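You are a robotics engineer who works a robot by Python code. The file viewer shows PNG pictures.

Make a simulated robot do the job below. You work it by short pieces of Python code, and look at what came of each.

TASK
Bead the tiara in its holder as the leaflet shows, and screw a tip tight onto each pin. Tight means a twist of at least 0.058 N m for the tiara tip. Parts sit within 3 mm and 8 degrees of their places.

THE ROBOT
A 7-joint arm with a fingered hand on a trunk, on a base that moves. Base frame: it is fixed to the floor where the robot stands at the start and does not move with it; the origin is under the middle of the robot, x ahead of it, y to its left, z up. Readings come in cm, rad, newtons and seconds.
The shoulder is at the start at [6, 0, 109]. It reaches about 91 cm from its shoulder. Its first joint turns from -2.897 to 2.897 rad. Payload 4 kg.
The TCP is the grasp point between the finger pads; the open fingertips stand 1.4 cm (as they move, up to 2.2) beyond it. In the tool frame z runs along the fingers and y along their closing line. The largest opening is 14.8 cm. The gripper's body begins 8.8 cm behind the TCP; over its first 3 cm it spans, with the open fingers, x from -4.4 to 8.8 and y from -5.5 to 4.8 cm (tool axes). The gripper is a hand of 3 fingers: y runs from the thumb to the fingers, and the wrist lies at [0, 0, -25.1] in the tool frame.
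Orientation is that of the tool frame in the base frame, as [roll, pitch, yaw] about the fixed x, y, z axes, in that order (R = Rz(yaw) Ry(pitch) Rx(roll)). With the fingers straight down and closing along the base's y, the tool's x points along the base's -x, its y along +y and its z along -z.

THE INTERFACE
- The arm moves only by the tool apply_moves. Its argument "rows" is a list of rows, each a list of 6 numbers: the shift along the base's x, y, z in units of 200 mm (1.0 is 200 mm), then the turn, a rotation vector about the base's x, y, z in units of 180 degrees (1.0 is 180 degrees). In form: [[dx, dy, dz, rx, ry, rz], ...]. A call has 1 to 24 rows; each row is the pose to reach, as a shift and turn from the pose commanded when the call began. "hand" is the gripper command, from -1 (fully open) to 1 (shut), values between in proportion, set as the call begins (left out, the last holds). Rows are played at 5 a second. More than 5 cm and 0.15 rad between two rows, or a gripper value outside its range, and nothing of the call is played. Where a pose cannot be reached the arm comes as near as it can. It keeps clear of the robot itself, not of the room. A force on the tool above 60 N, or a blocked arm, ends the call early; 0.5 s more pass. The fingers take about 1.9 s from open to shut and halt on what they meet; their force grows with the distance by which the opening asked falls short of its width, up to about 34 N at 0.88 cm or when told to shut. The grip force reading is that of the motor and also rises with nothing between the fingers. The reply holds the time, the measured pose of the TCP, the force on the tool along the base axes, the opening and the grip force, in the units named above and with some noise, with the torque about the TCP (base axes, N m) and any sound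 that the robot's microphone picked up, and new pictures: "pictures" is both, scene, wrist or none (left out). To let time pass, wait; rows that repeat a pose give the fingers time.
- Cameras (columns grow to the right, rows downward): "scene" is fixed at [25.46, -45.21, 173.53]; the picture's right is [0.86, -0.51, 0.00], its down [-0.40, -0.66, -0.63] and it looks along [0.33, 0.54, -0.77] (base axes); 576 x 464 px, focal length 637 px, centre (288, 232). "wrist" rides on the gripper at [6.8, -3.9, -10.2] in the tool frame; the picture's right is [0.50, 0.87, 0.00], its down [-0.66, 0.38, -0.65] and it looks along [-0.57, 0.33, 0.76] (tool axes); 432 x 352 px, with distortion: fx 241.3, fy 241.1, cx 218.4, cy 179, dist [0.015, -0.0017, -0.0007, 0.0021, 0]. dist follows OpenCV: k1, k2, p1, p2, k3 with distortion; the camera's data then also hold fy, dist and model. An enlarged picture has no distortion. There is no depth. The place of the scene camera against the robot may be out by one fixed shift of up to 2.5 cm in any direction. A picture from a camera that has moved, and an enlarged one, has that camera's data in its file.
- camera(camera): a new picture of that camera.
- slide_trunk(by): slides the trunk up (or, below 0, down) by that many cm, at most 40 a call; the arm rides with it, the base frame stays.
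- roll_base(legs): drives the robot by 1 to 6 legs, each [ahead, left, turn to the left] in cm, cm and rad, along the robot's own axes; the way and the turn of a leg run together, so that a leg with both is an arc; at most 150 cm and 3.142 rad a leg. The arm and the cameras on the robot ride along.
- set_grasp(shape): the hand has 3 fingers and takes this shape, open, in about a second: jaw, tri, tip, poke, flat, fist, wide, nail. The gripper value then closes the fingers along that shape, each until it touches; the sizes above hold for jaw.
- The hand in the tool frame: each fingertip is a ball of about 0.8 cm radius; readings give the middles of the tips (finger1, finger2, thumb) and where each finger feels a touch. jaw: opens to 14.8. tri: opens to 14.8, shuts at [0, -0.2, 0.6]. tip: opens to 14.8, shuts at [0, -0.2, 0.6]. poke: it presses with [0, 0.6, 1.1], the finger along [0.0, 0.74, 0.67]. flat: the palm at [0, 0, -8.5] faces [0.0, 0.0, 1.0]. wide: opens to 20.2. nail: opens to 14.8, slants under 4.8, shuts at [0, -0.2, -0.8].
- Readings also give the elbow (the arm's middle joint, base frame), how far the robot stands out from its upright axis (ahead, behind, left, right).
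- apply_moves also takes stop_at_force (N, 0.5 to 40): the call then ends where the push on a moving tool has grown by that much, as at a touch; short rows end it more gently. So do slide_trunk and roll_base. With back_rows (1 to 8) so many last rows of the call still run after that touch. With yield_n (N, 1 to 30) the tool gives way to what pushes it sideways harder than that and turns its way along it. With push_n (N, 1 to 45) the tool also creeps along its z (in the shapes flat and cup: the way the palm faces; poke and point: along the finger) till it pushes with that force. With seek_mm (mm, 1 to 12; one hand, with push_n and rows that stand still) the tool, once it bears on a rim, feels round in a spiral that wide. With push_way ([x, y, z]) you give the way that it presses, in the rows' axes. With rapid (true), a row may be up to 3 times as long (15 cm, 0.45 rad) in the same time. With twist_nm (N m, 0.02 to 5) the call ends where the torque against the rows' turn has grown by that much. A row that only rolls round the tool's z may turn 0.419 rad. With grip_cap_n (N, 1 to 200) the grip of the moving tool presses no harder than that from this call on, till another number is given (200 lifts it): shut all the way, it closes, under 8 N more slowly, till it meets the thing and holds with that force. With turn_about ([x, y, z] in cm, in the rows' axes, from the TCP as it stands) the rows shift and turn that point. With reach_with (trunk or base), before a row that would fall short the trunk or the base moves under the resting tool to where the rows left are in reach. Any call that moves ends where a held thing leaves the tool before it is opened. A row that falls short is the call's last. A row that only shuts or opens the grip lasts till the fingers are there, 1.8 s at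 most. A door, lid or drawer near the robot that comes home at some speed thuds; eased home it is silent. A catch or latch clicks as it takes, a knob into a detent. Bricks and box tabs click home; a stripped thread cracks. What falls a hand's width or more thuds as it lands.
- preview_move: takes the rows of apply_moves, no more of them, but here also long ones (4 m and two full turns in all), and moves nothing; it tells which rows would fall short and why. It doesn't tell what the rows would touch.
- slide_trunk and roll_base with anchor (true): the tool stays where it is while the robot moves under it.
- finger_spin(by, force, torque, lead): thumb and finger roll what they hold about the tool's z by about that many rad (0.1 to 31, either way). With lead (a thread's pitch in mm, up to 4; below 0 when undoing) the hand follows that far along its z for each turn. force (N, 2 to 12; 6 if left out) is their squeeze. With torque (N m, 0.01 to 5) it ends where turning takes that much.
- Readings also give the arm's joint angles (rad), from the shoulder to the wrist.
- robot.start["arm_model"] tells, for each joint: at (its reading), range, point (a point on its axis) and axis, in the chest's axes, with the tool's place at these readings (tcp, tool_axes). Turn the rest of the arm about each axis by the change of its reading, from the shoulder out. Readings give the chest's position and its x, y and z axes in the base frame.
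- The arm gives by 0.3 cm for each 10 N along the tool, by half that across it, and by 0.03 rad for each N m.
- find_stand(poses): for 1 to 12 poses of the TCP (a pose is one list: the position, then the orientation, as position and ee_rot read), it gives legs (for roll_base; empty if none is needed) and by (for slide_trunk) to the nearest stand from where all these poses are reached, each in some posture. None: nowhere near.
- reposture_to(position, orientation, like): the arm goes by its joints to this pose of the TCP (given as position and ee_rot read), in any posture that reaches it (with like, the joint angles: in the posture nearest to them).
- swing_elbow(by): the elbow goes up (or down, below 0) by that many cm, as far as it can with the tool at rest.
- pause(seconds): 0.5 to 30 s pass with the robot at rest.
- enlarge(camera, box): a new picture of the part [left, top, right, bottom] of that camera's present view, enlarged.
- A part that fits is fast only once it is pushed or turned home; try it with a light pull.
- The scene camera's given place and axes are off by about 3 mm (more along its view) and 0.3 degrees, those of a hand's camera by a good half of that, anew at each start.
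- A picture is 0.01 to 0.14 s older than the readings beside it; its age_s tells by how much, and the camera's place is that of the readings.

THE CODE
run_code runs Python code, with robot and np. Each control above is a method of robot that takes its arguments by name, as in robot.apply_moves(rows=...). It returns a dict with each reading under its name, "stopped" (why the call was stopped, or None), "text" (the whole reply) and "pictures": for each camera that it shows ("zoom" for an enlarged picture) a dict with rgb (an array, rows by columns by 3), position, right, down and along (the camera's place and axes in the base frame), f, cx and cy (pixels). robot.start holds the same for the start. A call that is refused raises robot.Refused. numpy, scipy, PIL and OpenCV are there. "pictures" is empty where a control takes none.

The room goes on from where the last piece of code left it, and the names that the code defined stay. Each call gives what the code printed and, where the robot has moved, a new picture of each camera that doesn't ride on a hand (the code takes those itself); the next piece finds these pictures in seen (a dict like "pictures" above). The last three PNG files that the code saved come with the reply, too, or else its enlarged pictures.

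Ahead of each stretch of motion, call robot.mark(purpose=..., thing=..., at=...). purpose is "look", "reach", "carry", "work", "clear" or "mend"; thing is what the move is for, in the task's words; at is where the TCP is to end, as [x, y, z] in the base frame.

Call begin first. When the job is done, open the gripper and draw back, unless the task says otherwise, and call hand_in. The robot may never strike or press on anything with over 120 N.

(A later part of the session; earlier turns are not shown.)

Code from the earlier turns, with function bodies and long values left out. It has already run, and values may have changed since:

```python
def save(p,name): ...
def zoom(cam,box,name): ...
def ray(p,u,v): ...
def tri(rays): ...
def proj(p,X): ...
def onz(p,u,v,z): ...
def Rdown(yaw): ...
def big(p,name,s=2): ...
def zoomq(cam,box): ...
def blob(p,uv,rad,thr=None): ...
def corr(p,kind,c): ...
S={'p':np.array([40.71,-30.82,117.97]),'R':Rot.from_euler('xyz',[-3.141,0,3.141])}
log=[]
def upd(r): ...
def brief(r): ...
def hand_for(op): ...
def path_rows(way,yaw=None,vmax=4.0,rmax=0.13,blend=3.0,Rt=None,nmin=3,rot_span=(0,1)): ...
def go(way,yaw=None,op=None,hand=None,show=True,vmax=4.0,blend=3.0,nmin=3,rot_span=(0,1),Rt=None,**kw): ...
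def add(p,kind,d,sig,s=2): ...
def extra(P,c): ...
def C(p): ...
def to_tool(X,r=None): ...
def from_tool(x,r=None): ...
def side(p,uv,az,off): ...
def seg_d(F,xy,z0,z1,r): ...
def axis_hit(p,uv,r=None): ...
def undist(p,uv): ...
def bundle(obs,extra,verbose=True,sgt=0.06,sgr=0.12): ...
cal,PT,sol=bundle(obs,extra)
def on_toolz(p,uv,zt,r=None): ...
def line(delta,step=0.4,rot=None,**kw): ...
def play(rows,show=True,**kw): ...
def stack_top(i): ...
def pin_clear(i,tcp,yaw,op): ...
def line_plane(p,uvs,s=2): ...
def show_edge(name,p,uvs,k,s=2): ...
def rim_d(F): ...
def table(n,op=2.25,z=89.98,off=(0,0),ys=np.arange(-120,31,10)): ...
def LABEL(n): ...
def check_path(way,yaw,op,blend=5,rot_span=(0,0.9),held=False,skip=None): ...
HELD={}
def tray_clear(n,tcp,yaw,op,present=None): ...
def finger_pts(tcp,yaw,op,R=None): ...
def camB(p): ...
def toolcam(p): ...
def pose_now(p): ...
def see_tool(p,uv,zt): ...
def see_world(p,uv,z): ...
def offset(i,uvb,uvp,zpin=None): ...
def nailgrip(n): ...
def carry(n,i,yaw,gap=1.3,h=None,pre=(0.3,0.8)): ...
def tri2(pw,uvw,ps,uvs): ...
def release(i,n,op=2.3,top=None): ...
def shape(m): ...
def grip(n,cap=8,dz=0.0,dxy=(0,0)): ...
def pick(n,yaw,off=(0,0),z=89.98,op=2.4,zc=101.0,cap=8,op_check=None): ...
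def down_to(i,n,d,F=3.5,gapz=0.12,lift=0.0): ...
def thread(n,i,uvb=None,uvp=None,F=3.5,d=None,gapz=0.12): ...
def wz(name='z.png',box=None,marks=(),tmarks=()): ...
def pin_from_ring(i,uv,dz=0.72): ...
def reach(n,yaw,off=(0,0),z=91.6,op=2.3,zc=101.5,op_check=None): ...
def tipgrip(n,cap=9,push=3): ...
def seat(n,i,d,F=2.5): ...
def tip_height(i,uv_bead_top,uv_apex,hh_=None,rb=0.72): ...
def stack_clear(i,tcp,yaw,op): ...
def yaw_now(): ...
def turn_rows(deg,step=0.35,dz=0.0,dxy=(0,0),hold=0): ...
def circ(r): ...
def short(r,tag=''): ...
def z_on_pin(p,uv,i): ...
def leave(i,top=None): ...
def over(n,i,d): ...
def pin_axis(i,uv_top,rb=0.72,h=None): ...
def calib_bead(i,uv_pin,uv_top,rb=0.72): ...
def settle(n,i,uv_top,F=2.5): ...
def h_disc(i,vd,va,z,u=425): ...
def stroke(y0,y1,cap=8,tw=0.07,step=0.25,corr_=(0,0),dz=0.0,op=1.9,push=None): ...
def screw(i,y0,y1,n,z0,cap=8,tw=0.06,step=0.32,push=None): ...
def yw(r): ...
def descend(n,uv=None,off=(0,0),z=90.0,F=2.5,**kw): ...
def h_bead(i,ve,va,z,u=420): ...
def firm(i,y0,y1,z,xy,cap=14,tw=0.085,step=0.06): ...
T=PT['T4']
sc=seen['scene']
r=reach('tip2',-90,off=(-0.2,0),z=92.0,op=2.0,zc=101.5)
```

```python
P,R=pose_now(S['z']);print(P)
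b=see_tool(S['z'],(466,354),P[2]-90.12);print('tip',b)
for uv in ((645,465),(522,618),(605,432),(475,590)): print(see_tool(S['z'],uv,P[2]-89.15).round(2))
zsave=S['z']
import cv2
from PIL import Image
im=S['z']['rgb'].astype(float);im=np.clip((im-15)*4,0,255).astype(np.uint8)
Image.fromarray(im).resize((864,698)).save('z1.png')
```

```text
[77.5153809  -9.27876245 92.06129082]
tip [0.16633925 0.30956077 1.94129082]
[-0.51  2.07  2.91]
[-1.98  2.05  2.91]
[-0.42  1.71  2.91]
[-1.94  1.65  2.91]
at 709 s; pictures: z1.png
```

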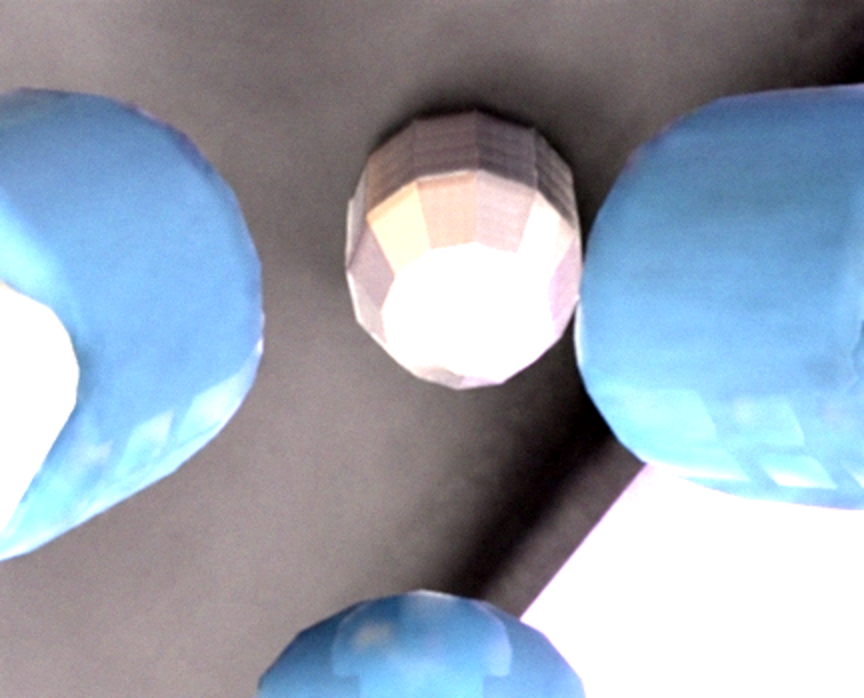

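```python
S['z']=zsave
r=descend('tip2',(466,354),off=(-0.25,0),z=89.92,hand=hand_for(1.87))
wz('z2.png')
```

```text
bead seen [77.83 -9.12 90.12] shift [0.04 0.06]
t 710.6 p [77.56, -9.21, 89.87] rot [3.14, 0.002, 1.568] F [0.0, 0.7, -0.2] M [-0.02, 0.04, -0.01] open 1.79 gf 0.1 stop None
    fingertips: [[1.52, 0.85, 0.6], [-1.54, 0.86, 0.63], [-0.01, -1.85, 0.61]] | touch: [-, [-1.73, 1.57, 0.81], -] | joints allow a turn about the tool's z of: [2.793, -3.491]
at 711 s; pictures: scene, z2.png
```

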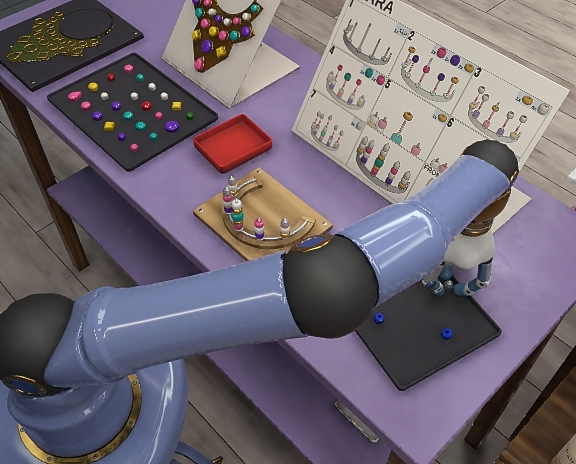

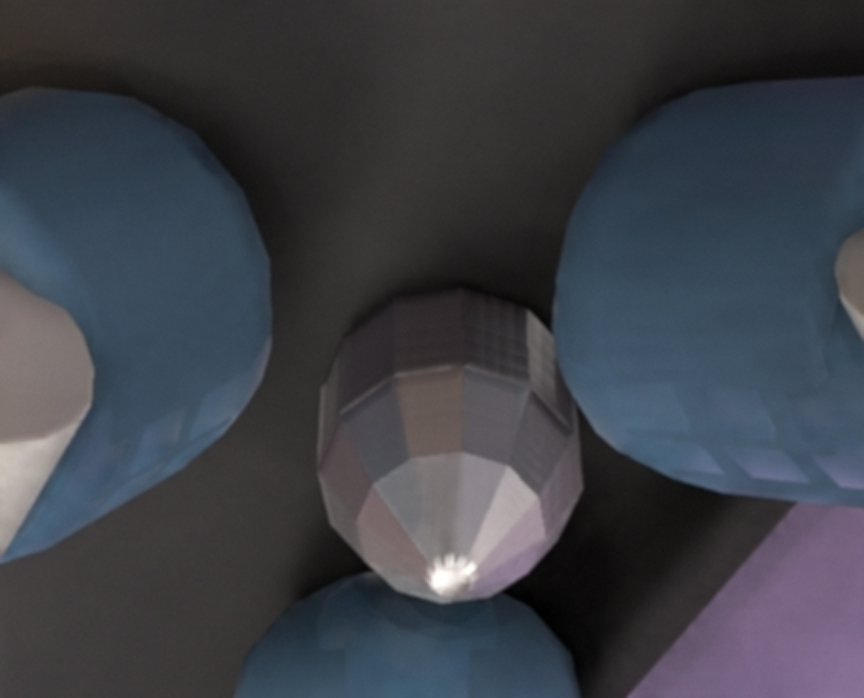

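```python
r=tipgrip('tip2');c=circ(r);print(c)
if c is not None and np.linalg.norm(c)<0.3 and not r['stopped']:
    r=carry('tip2',4,-70,gap=1.5)
else: wz('z1.png')
```

```text
t 711.8 p [77.64, -9.2, 89.72] rot [3.14, 0.002, 1.568] F [0.0, 0.1, 0.6] M [0.01, 0.03, 0.0] open 0.97 gf 8.7 stop None
    mean force: [0.08, 0.23, 1.24] | fingertips: [[1.26, 0.54, 0.56], [-1.07, 0.64, 0.57], [0.05, -1.1, 0.57]] | touch: [[0.66, 0.4, 0.61], [-0.55, 0.41, 0.61], [-0.07, -0.7, 0.62]] | joints allow a turn about the tool's z of: [2.793, -3.491]
held top at tool z -0.3
[0.05174737 0.01143129]
rows 14 least pin clearance 1.0
t 715.5 p [56.31, 13.09, 98.64] rot [-3.136, 0.003, 1.92] F [0.3, -0.3, 0.9] M [-0.02, 0.03, 0.0] open 1.04 gf 9.0 stop None
    fingertips: [[1.06, 0.74, 0.58], [-1.07, 0.64, 0.57], [-0.03, -1.16, 0.37]] | touch: [[0.67, 0.42, 0.62], [-0.58, 0.33, 0.57], [-0.08, -0.66, 0.52]] | joints allow a turn about the tool's z of: [2.793, -4.014]
  predicted px 432 232
  predicted px 417 581
at 715 s; pictures: scene, z.png
```

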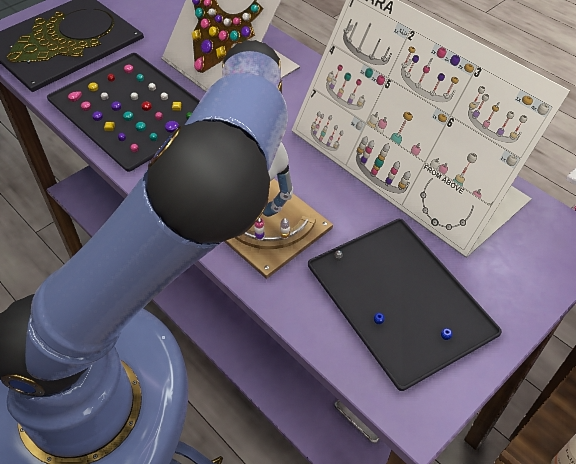

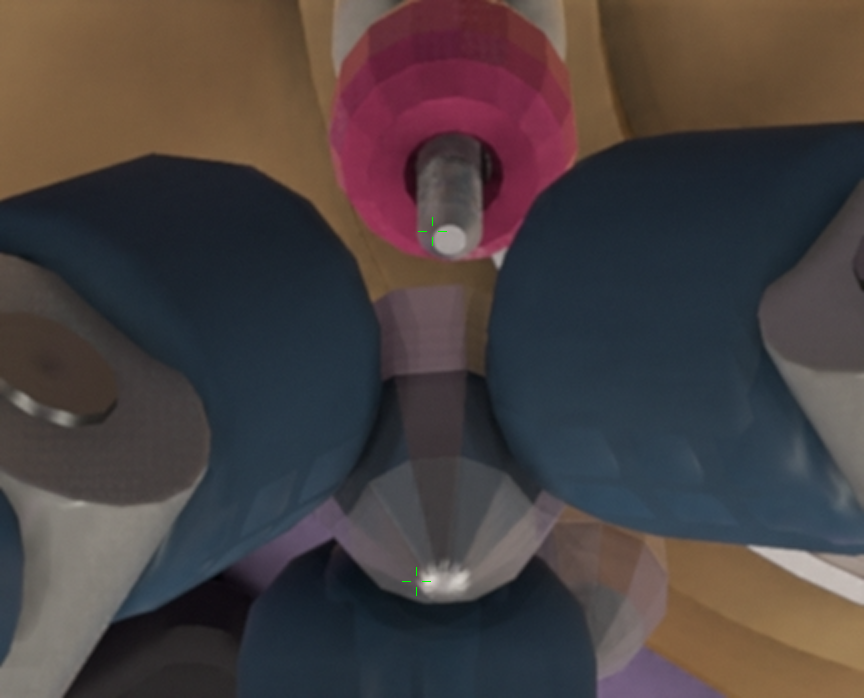

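```python
HELD['zt']=-0.25
calib_bead(4,(450,240),(452,-7))
HELD['ax']=see_tool(S['z'],(444,580),HELD['zt'])
d=offset(4,(444,580),(450,240))
over('tip2',4,d)
```

```text
bead edge depth 1.25 du 4.0
bead in tool [ 0.14  0.16 -0.25] pin [56.42 13.41 95.58] vs [56.31 13.36 95.58] shift [0.01 0.05]
left over by readings [ 0.1  -0.07] [56.22 13.3  97.43]
at 716 s; pictures: scene, z1.png
```

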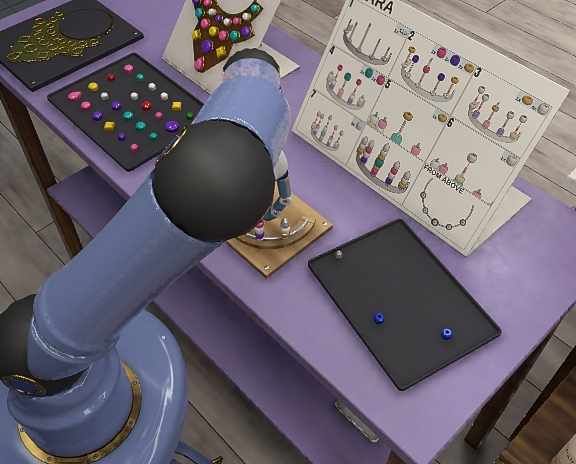

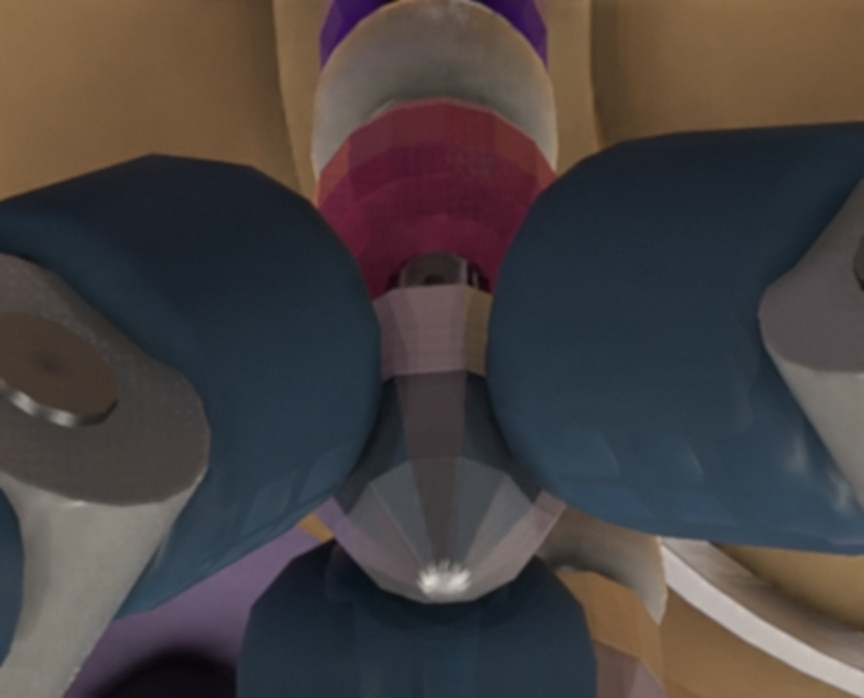

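```python
r=settle('tip2',4,(437,99))
```

```text
left over by picture [ 0.04 -0.09] by readings [ 0.1  -0.07]
t 718.5 p [56.48, 13.19, 96.62] rot [-3.136, 0.003, 1.92] F [-1.7, 1.7, -0.7] M [-0.01, 0.06, 0.02] open 0.94 gf 9.3 stop stopped in row 8: the force on the tool changed by as much as was asked; the commanded pose now lies on the row's line, as far along as the tool got
    fingertips: [[1.17, 0.57, 0.62], [-0.98, 0.61, 0.55], [0.0, -1.2, 0.59]] | touch: [[0.69, 0.41, 0.55], [-0.5, 0.37, 0.64], [-0.04, -0.64, 0.61]] | joints allow a turn about the tool's z of: [2.793, -4.014] | stopped in row 8: the force on the tool changed by as much as was asked; the commanded pose now lies on the row's line, as far along as the tool got
depth 0.37
at 719 s; pictures: scene, z1.png
```

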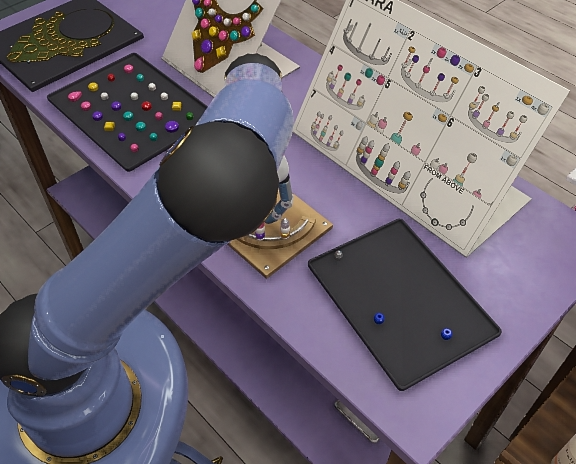

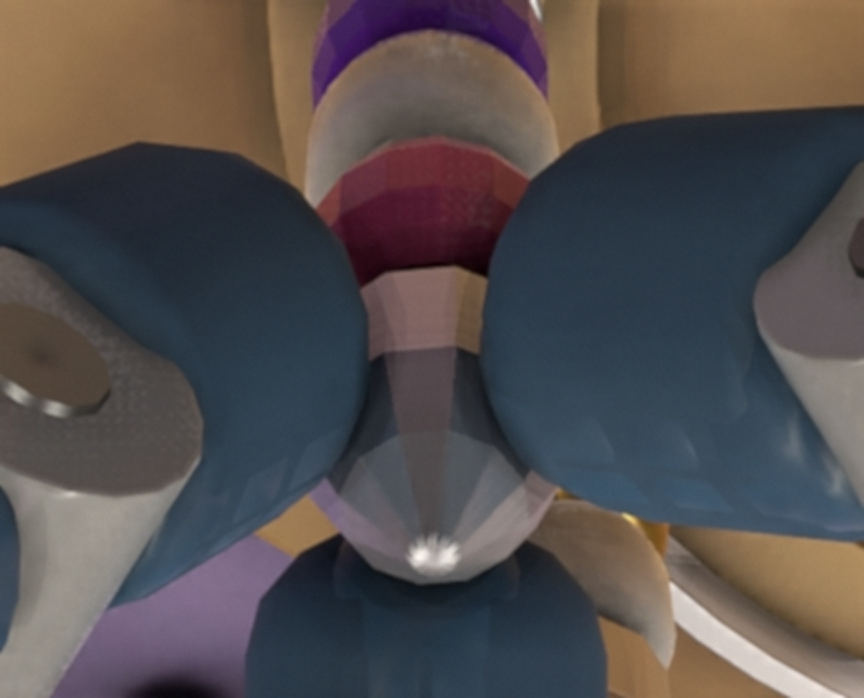

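```python
print('first',h_bead(4,138,553,96.62))
robot.mark(purpose='work',thing='tiara tip',at=[56.35,13.33,96.15])
y=yaw_now()
r=play(turn_rows(-119-y,0.2,dxy=(-0.12,0.12)),show=False,push_n=2,twist_nm=0.06);short(r)
HELD['turned']=y-yaw_now()
wz('z.png')
if not r['stopped']:
    r=screw(4,-62,-119,5,96.42,cap=9,step=0.21,push=3)
```

```text
first 1.157
 t 719.9 p [56.4, 13.26, 96.54] yaw -119 F [-0.1, 0.7, 1.5] Mz 0.02 op 0.94 gf 9.2 touch [[0.68, 0.54, 0.6], [-0.62, 0.42, 0.66], [-0.02, -0.58, 0.56]] | 
 t 724.5 p [56.28, 13.54, 96.28] yaw -119 F [0.0, 0.0, 3.2] Mz 0.04 op 1.05 gf 9.0 touch [[0.69, 0.39, 0.45], [-0.58, 0.53, 0.54], [0.03, -0.56, 0.5]] | 
 t 729.2 p [56.36, 13.23, 96.06] yaw -120 F [0.0, 0.0, 3.8] Mz -0.03 op 1.2 gf 9.3 touch [[0.64, 0.27, 0.47], [-0.6, 0.39, 0.51], [-0.01, -0.7, 0.49]] | 
 t 733.4 p [56.47, 13.29, 96.23] yaw -119 F [-0.6, 0.1, 2.3] Mz 0.0 op 1.22 gf 9.0 touch [[0.63, 0.41, 0.48], [-0.65, 0.37, 0.47], [0.04, -0.71, 0.51]] | 
 t 737.5 p [56.59, 13.41, 96.12] yaw -119 F [0.3, -0.5, 3.5] Mz 0.05 op 1.29 gf 9.2 touch [[0.62, 0.35, 0.52], [-0.64, 0.3, 0.59], [-0.07, -0.77, 0.53]] | 
 t 741.8 p [56.36, 13.32, 96.11] yaw -119 F [-0.1, 0.6, 2.7] Mz 0.01 op 0.96 gf 8.6 touch [[0.53, 0.44, 0.61], [-0.5, 0.41, 0.59], [-0.03, -0.64, 0.58]] | 
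turned so far 334 deg
at 742 s; pictures: scene, z.png, z1.png
```

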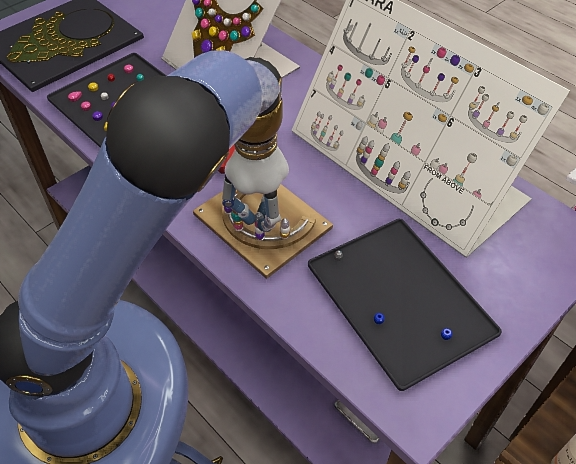

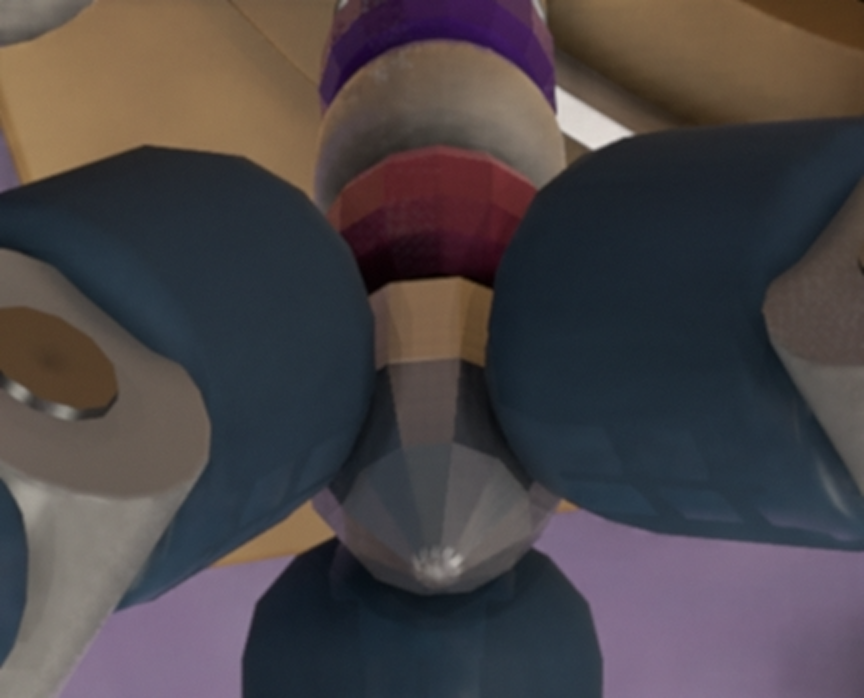

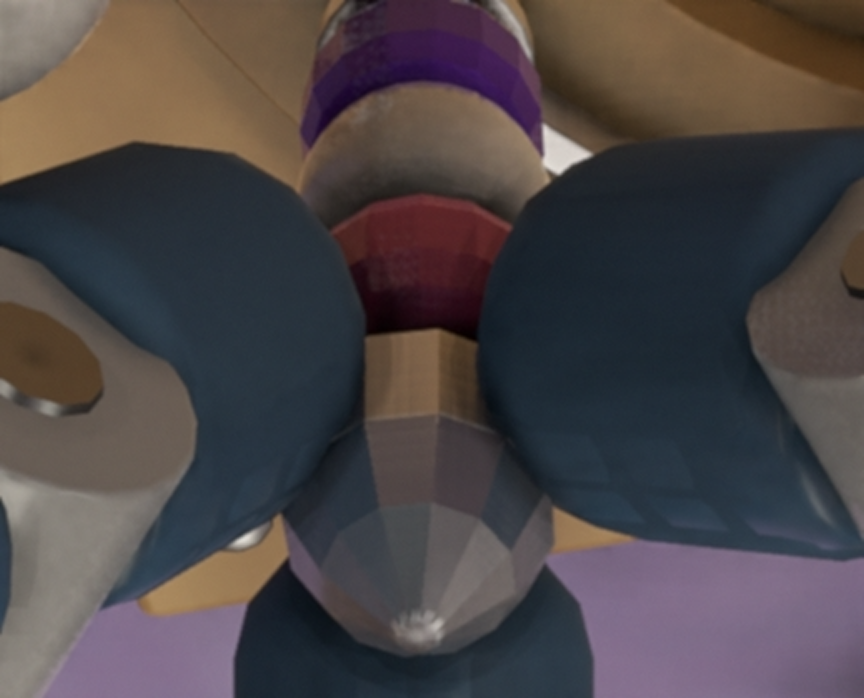

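```python
print(h_bead(4,146,566,96.54),h_bead(4,195,627,96.11))
r=screw(4,-62,-119,2,96.42,cap=9,step=0.21,push=3)
if not r['stopped']: r=screw(4,-62,-119,5,96.38,cap=9,step=0.26)
```

```text
1.174 1.138
 t 746.3 p [56.45, 13.39, 96.09] yaw -119 F [-0.8, 0.0, 1.5] Mz 0.0 op 0.91 gf 9.3 touch [[0.64, 0.3, 0.57], [-0.74, 0.38, 0.68], [-0.08, -0.74, 0.61]] | 
 t 750.8 p [56.37, 13.22, 96.19] yaw -119 F [-0.6, -0.6, 1.6] Mz -0.01 op 1.04 gf 5.9 touch [[0.61, 0.25, 0.59], [-0.57, 0.26, 0.4], [0.16, -0.79, 0.41]] | 
turned so far 448 deg
 t 755.0 p [56.43, 13.47, 96.13] yaw -119 F [1.1, 1.4, -0.1] Mz 0.03 op 1.09 gf 9.1 touch [[0.61, 0.28, 0.61], [-0.7, 0.41, 0.48], [-0.05, -0.63, 0.63]] | 
 t 758.6 p [56.46, 13.31, 96.32] yaw -119 F [0.1, 0.2, 0.7] Mz 0.05 op 1.24 gf 8.9 touch [[0.59, 0.35, 0.53], [-0.73, 0.41, 0.57], [-0.08, -0.66, 0.49]] | 
 t 762.0 p [56.43, 13.28, 96.33] yaw -119 F [1.0, 0.3, 0.2] Mz -0.03 op 0.88 gf 5.9 touch [[0.52, 0.38, 0.57], [-0.59, 0.48, 0.57], [-0.04, -0.68, 0.65]] | 
 t 765.7 p [56.35, 13.41, 96.33] yaw -119 F [0.0, -0.2, 0.2] Mz -0.01 op 1.15 gf 5.9 touch [[0.58, 0.41, 0.53], [-0.57, 0.37, 0.63], [-0.04, -0.67, 0.48]] | 
 t 769.8 p [56.37, 13.33, 96.42] yaw -119 F [0.7, 0.0, 0.0] Mz 0.01 op 1.1 gf 9.1 touch [[0.55, 0.28, 0.59], [-0.56, 0.32, 0.64], [0.05, -0.65, 0.48]] | 
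turned so far 733 deg
at 770 s; pictures: scene, z1.png
```

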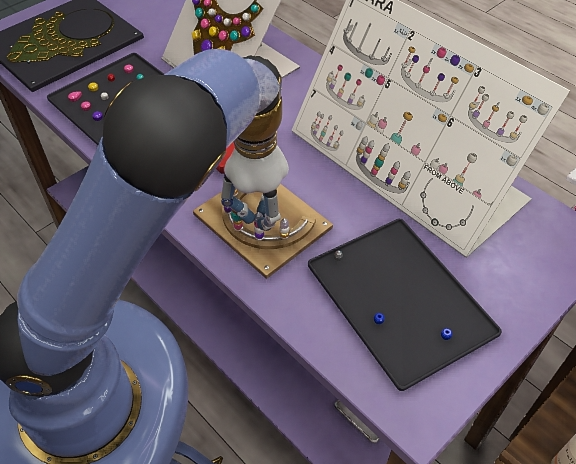

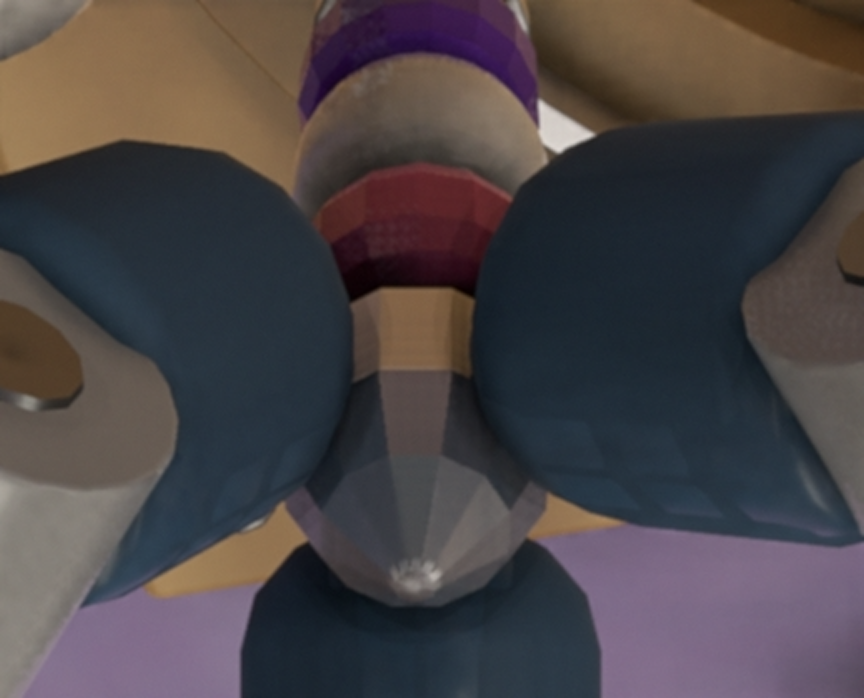

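```python
h=h_bead(4,163,578,96.35);print(h)
if h<1.11: r=screw(4,-62,-119,12,96.27,cap=9,step=0.26)
```

```text
1.074
 t 773.3 p [56.48, 13.33, 96.26] yaw -119 F [-0.8, -0.3, 0.4] Mz 0.01 op 1.08 gf 8.7 touch [[0.6, 0.35, 0.51], [-0.61, 0.33, 0.6], [0.02, -0.76, 0.5]] | 
 t 777.5 p [56.46, 13.29, 96.21] yaw -119 F [0.1, -0.4, 0.3] Mz 0.02 op 1.05 gf 9.1 touch [[0.69, 0.43, 0.56], [-0.56, 0.42, 0.59], [0.02, -0.73, 0.54]] | 
 t 781.2 p [56.42, 13.32, 96.14] yaw -119 F [-0.7, -1.0, 0.3] Mz 0.06 op 0.98 gf 6.6 touch [[0.61, 0.47, 0.65], [-0.65, 0.31, 0.62], [-0.15, -0.73, 0.59]] | 
 t 784.8 p [56.48, 13.33, 96.21] yaw -119 F [-0.2, 0.3, -0.2] Mz 0.03 op 1.17 gf 9.1 touch [[0.53, 0.28, 0.58], [-0.55, 0.3, 0.57], [0.1, -0.83, 0.53]] | 
 t 788.8 p [56.51, 13.43, 96.29] yaw -119 F [-0.6, -0.3, 0.0] Mz -0.01 op 1.06 gf 8.3 touch [[0.56, 0.44, 0.59], [-0.59, 0.37, 0.62], [-0.02, -0.66, 0.53]] | 
 t 792.8 p [56.37, 13.5, 96.37] yaw -119 F [0.5, -0.5, -0.8] Mz 0.03 op 0.99 gf 6.3 touch [[0.71, 0.39, 0.61], [-0.6, 0.52, 0.59], [-0.01, -0.57, 0.53]] | 
 t 796.4 p [56.35, 13.34, 95.98] yaw -119 F [0.1, -0.2, 0.7] Mz 0.03 op 0.85 gf 6.1 touch [[0.56, 0.43, 0.57], [-0.71, 0.38, 0.6], [-0.04, -0.64, 0.6]] | 
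 t 800.4 p [56.46, 13.45, 96.2] yaw -119 F [-0.9, 0.0, -0.4] Mz -0.04 op 1.07 gf 6.1 touch [[0.61, 0.3, 0.57], [-0.74, 0.4, 0.5], [-0.09, -0.78, 0.62]] | 
 t 804.0 p [56.43, 13.41, 96.2] yaw -119 F [-0.6, -0.4, -0.8] Mz 0.03 op 1.11 gf 6.4 touch [[0.62, 0.36, 0.53], [-0.7, 0.33, 0.69], [0.03, -0.68, 0.7]] | 
 t 807.9 p [56.33, 13.31, 96.24] yaw -119 F [0.9, 0.8, 0.0] Mz 0.03 op 1.12 gf 9.4 touch [[0.63, 0.34, 0.56], [-0.56, 0.42, 0.5], [0.04, -0.66, 0.5]] | 
 t 811.9 p [56.23, 13.35, 96.27] yaw -119 F [-0.3, 0.3, 0.5] Mz -0.01 op 1.15 gf 9.1 touch [[0.69, 0.33, 0.62], [-0.59, 0.24, 0.63], [0.05, -0.73, 0.54]] | 
 t 815.9 p [56.37, 13.37, 96.03] yaw -119 F [0.3, 0.5, 1.0] Mz 0.01 op 0.94 gf 8.7 touch [[0.65, 0.41, 0.59], [-0.59, 0.41, 0.61], [0.0, -0.62, 0.43]] | 
turned so far 1417 deg
at 816 s; pictures: scene, z1.png
```

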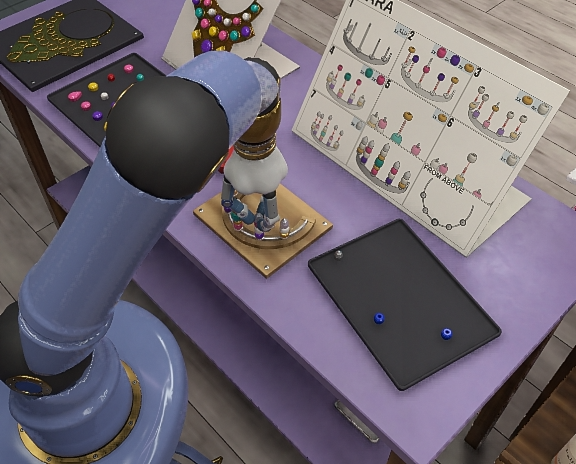

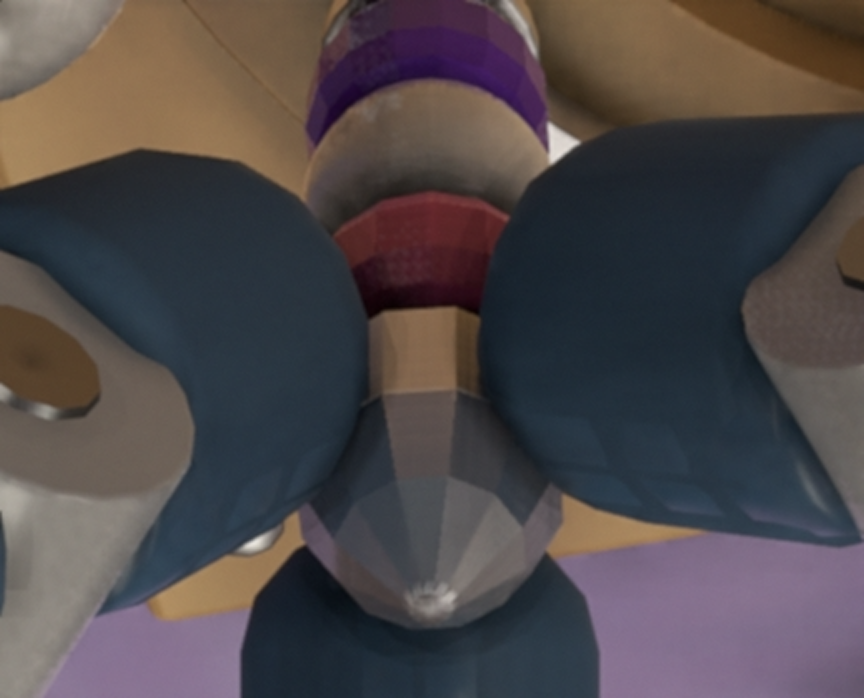

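```python
print(h_bead(4,192,600,96.1))
def to_seat(i,y0,y1,n,z0,cap=9.5,tw=0.05,step=0.2):
    for k in range(n):
        r=screw(i,y0,y1,1,z0,cap=cap,tw=tw,step=step)
        if r['stopped'] or r['moment'][2]>=0.075: break
    return r
r=to_seat(4,-62,-119,7,96.15)
```

```text
0.942
 t 820.5 p [56.41, 13.36, 96.14] yaw -119 F [0.9, 0.0, -0.4] Mz 0.03 op 1.16 gf 9.2 touch [[0.66, 0.41, 0.55], [-0.6, 0.32, 0.61], [-0.06, -0.7, 0.44]] | 
turned so far 1474 deg
 t 824.6 p [56.41, 13.38, 96.17] yaw -119 F [-0.3, 0.7, 0.1] Mz 0.01 op 0.93 gf 6.3 touch [[0.63, 0.32, 0.62], [-0.61, 0.34, 0.59], [-0.03, -0.67, 0.59]] | 
turned so far 1531 deg
 t 828.7 p [56.32, 13.37, 96.2] yaw -119 F [1.1, 0.9, -0.2] Mz 0.04 op 0.92 gf 6.8 touch [[0.71, 0.41, 0.64], [-0.6, 0.53, 0.75], [0.05, -0.62, 0.52]] | 
turned so far 1588 deg
 t 833.6 p [56.29, 13.34, 96.23] yaw -119 F [-1.8, 1.5, 1.1] Mz 0.0 op 1.07 gf 8.1 touch [[0.76, 0.51, 0.51], [-0.68, 0.22, 0.66], [-0.04, -0.49, 0.58]] | stopped in row 6: the torque grew by the amount asked; the commanded p
turned so far 1645 deg
at 834 s; pictures: scene, z1.png
```

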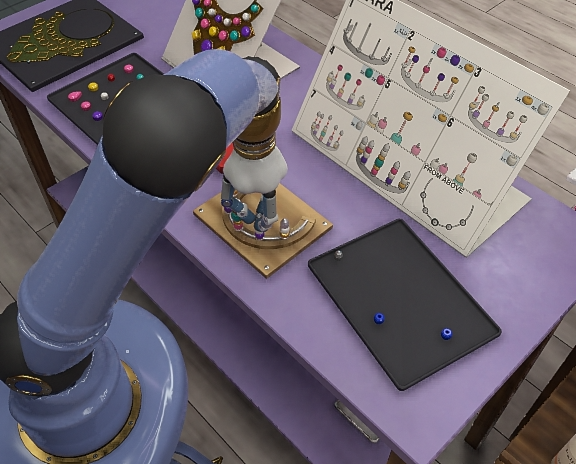

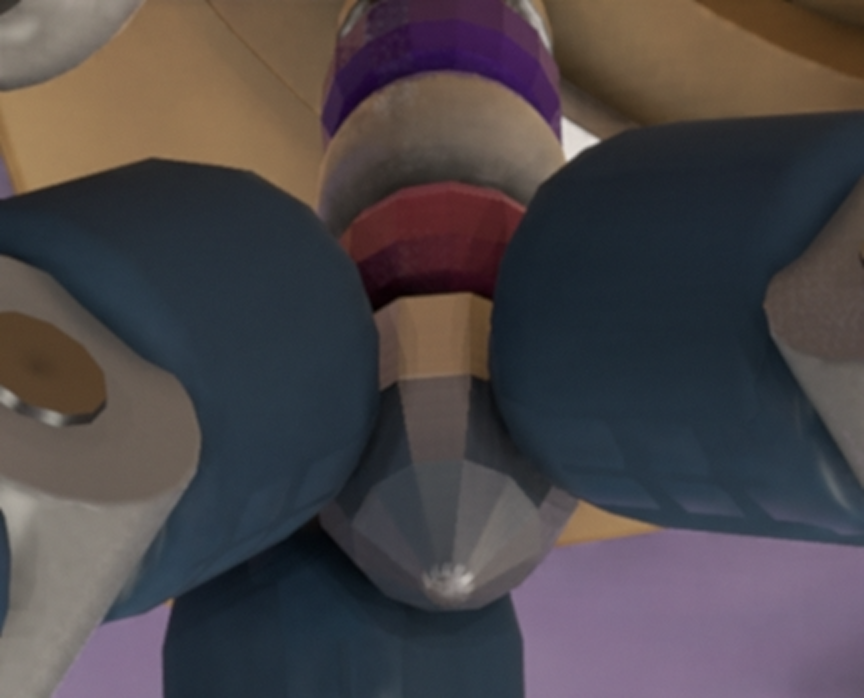

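```python
print(h_bead(4,182,580,96.2))
r=firm(4,-67,-114,96.15,(56.39,13.35))
if r['stopped'] and 'torque' in r['stopped']:
    r=leave(4,top=99.9)
wz('z1.png')
```

```text
0.89
 t 841.4 p [56.29, 13.65, 96.27] yaw -114 F [-4.0, 9.2, 1.1] Mz -0.01 op 0.76 gf 14.1 touch [[0.24, 0.63, 0.54], [-0.5, -0.54, 0.39], [-0.32, -0.61, 0.36]] | 
[[0.72, 0.8, 0.52], [-0.79, -0.76, 0.14], [0.05, -0.72, 0.43]] []
at 841 s; pictures: scene, z1.png
```

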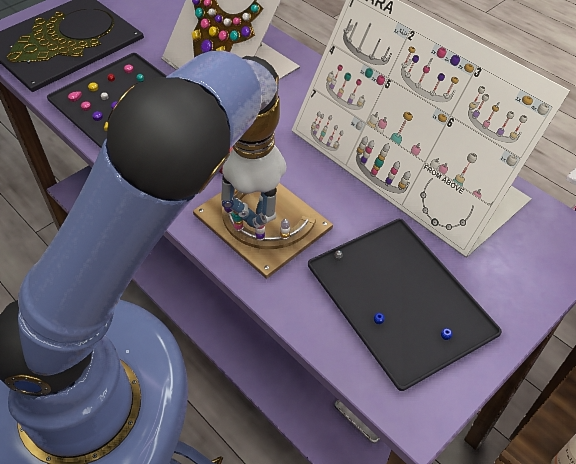

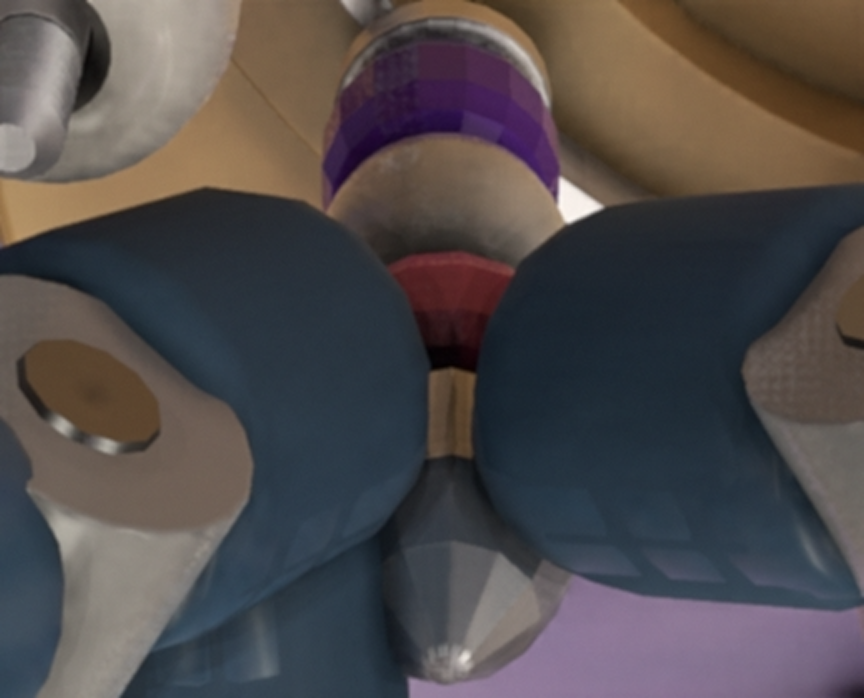

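```python
def firm2(i,y0,y1,z,xy,cap=15,tw=0.085,step=0.1,pic=True):
    p=S['p']
    back=[[0]*6]+turn_rows(y0-yaw_now(),0.4,dxy=(xy[0]-p[0],xy[1]-p[1]),dz=z-p[2])
    r=play(back,show=False,hand=hand_for(2.2),grip_cap_n=200,rapid=True);short(r,'back');print(r['fingertips'])
    if r['stopped']: return r
    if pic: wz('z.png')
    r=play([[0]*6]+turn_rows(y1-y0,step),show=False,hand=1.0,grip_cap_n=cap,twist_nm=tw)
    if r['stopped'] and 'torque' in r['stopped']: leave(i,top=z+3.75)
    else: short(play([[0]*6],show=False,hand=hand_for(2.2),grip_cap_n=200),'open')
    short(r,'twist');print(r['fingertips'],[l for x in log[-2:] for l in x['text'].split('\n') if any(w in l for w in ('sound','crack','click','heard'))])
    wz('z1.png');return r
robot.mark(purpose='mend',thing='tiara tip',at=[56.39,13.35,96.15])
r=firm2(4,-76,-110,96.15,(56.36,13.45))
```

```text
back t 843.6 p [56.45, 13.03, 96.13] yaw -76 F [-0.5, -0.3, 0.3] Mz 0.02 op 2.18 gf 0.0 touch None | 
[[1.74, 0.9, 0.61], [-1.69, 1.0, 0.58], [-0.04, -1.86, 0.65]]
open t 847.2 p [56.51, 13.01, 96.14] yaw -110 F [0.3, 0.2, 0.6] Mz 0.01 op 2.29 gf 0.0 touch None | 
twist t 845.9 p [56.37, 13.15, 96.09] yaw -110 F [-2.0, -0.1, -1.0] Mz 0.09 op 0.71 gf 15.1 touch [[0.92, 0.32, 0.72], [-0.48, 0.4, 0.54], [0.08, -0.7, 0.63]] | 
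[[1.28, 0.53, 0.81], [-0.82, 0.75, 0.51], [-0.03, -1.21, 0.62]] []
at 847 s; pictures: scene, z.png, z1.png
```

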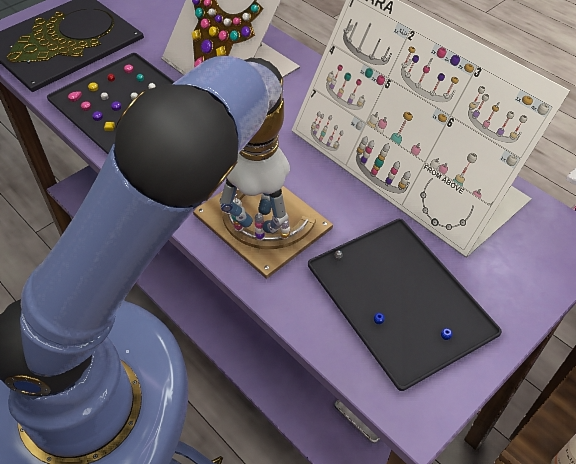

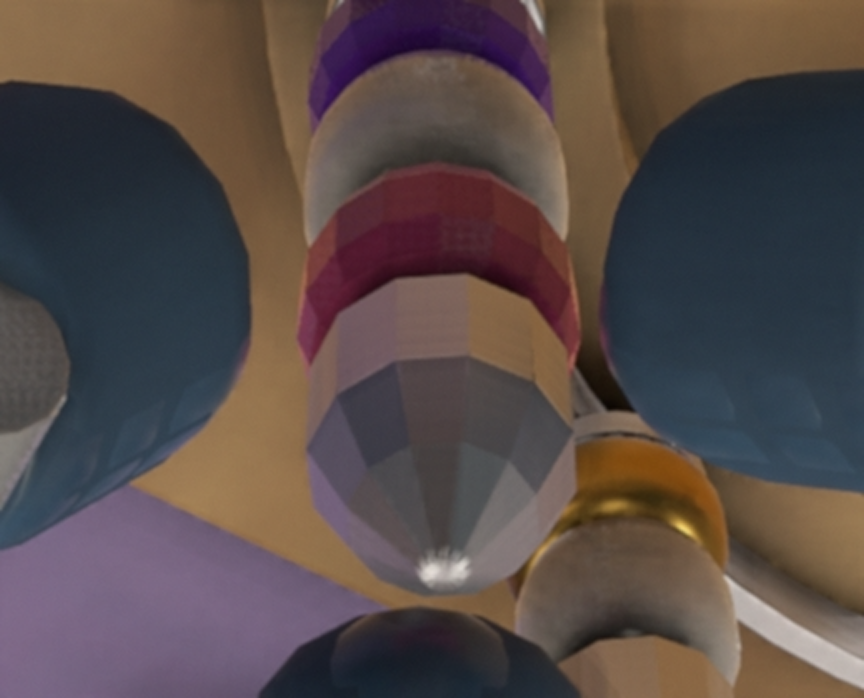

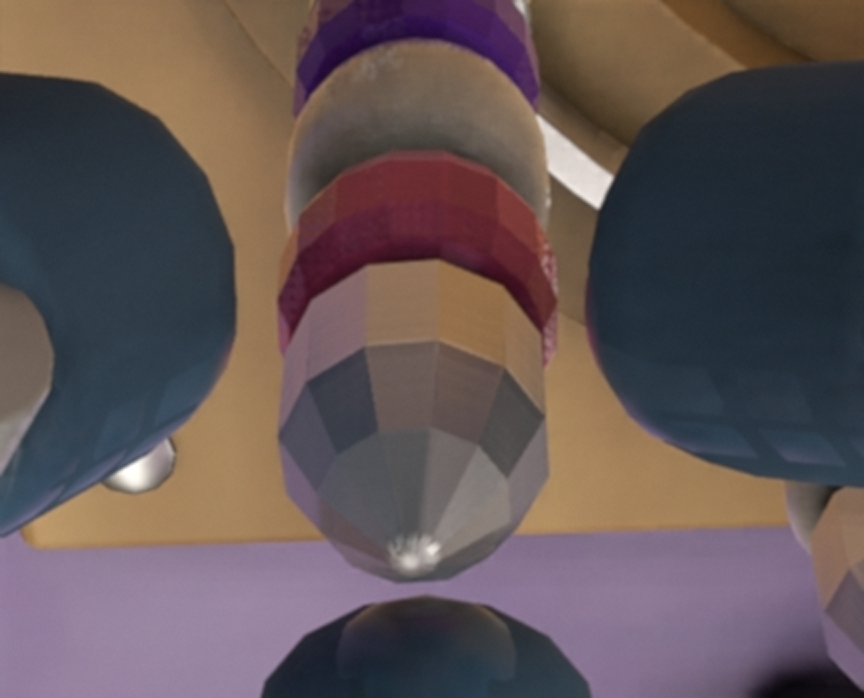

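```python
robot.mark(purpose='work',thing='tiara tip',at=[56.45,13.1,96.15])
p=S['p']
r=firm2(4,-70,-113,p[2],(p[0]-0.05,p[1]+0.05),cap=16,tw=0.08,step=0.1)
```

```text
back t 848.3 p [56.43, 13.21, 96.02] yaw -70 F [-0.2, 0.4, -0.5] Mz 0.01 op 2.23 gf 0.0 touch None | 
[[1.59, 1.06, 0.55], [-1.58, 1.06, 0.56], [-0.02, -1.86, 0.61]]
leave t 853.3 p [56.3, 13.19, 99.95] yaw -113 F [-0.4, 0.0, 0.0] Mz -0.02 op 2.16 gf 0.1 touch None | 
twist t 851.3 p [56.33, 13.2, 95.93] yaw -113 F [-2.1, 1.2, 0.3] Mz 0.09 op 0.9 gf 16.0 touch [[0.83, 0.36, 0.64], [-0.63, 0.44, 0.48], [0.13, -0.67, 0.47]] | stopped in row 9: the torque grew by the amount asked; the commanded p
[[1.3, 0.44, 0.57], [-1.03, 0.54, 0.47], [-0.05, -1.2, 0.5]] []
at 853 s; pictures: scene, z.png, z1.png
```

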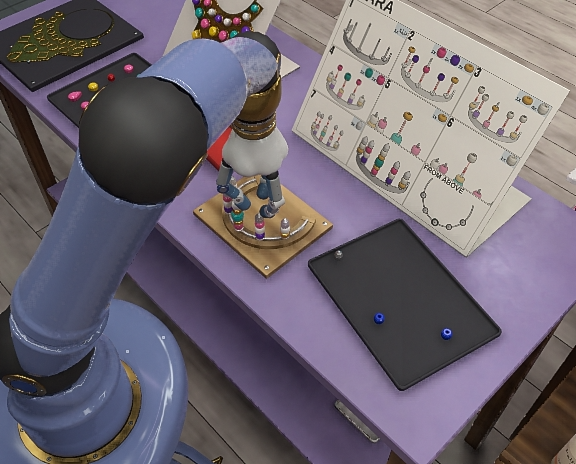

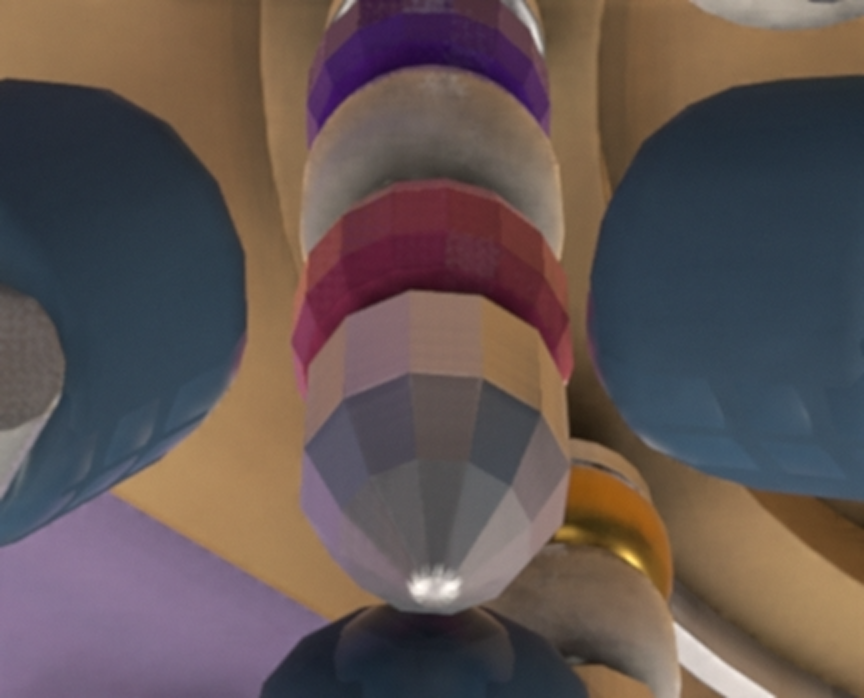

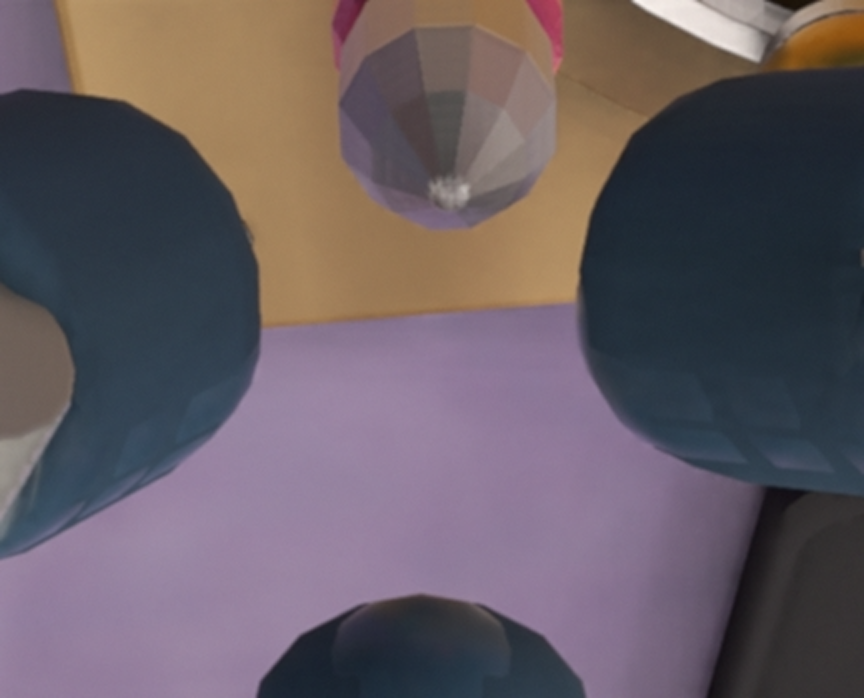

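```python
r=reach('tip1',-120,off=(0,-0.4),z=92.0,op=1.87,zc=101.0)
wz('z2.png',marks=[PT['tip1']]);zsave=S['z']
im=S['z']['rgb'].astype(float);im=np.clip((im-15)*3,0,255).astype(np.uint8)
Image.fromarray(im).resize((864,698)).save('z1.png')
```

```text
rows 7 least pin clearance 1.82
t 855.2 p [65.79, 3.9, 92.06] rot [-3.14, 0.003, 1.046] F [-0.6, 0.4, 0.1] M [0.02, -0.03, -0.02] open 1.93 gf 0.1 stop None
    fingertips: [[1.48, 0.94, 0.63], [-1.5, 0.8, 0.61], [-0.03, -1.68, 0.58]] | joints allow a turn about the tool's z of: [1.92, -4.538]
  predicted px 462 261
at 855 s; pictures: scene, z2.png, z1.png
```

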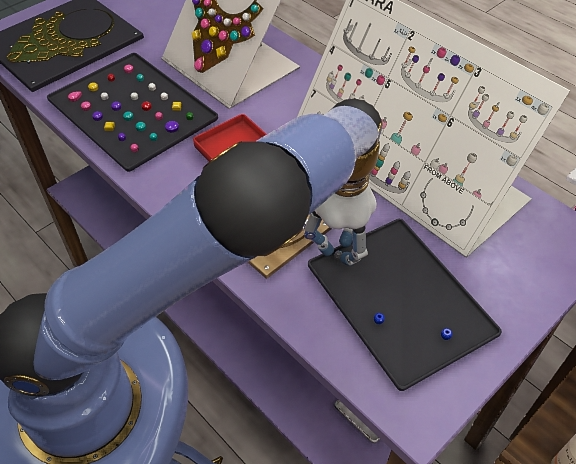

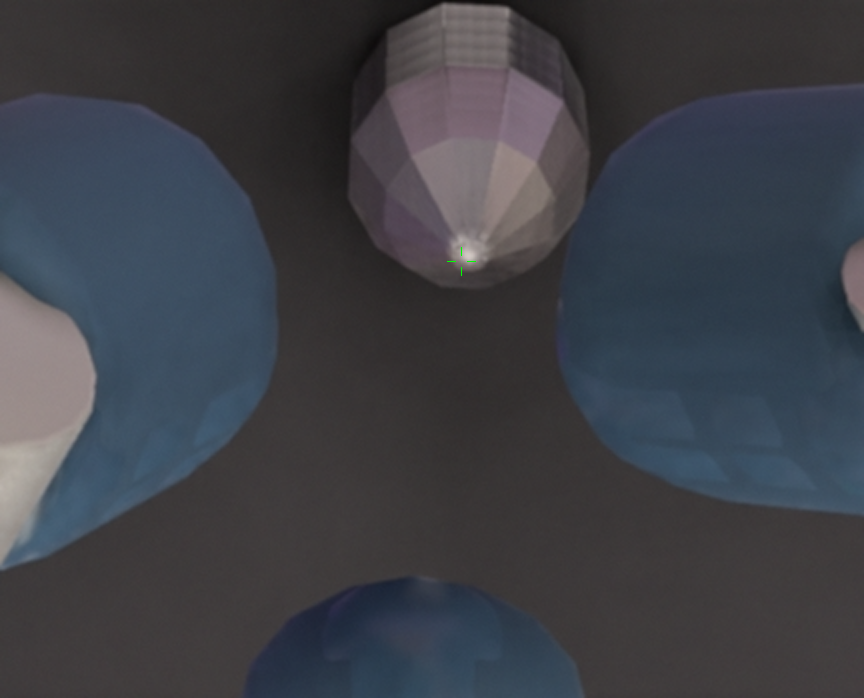

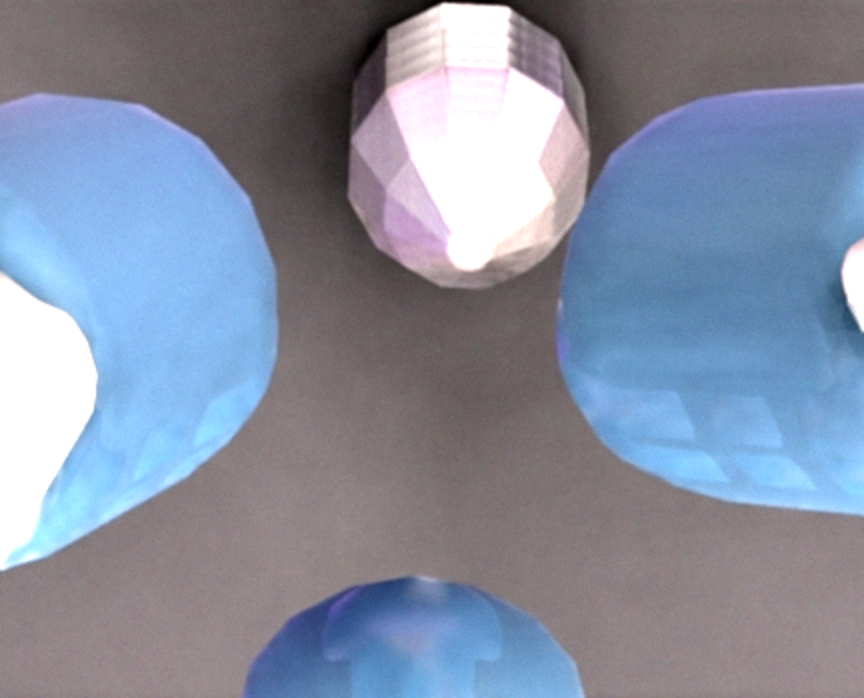

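```python
P,R=pose_now(zsave);print(P,see_tool(zsave,(469,254),P[2]-90.12),see_world(zsave,(469,254),90.12))
wz('z2.png',box=[160,70,280,168]);zw=S['z']
im=zw['rgb'].astype(float);im=np.clip((im-15)*3,0,255).astype(np.uint8)
Image.fromarray(im).resize((im.shape[1]*2,im.shape[0]*2)).save('z1.png')
S['z']=zsave
```

```text
[65.75479722  3.97565218 92.02958304] [ 0.75653839 -0.02273301  1.90958304] [66.10834325  4.63923306 90.12      ]
at 855 s; pictures: z2.png, z1.png
```

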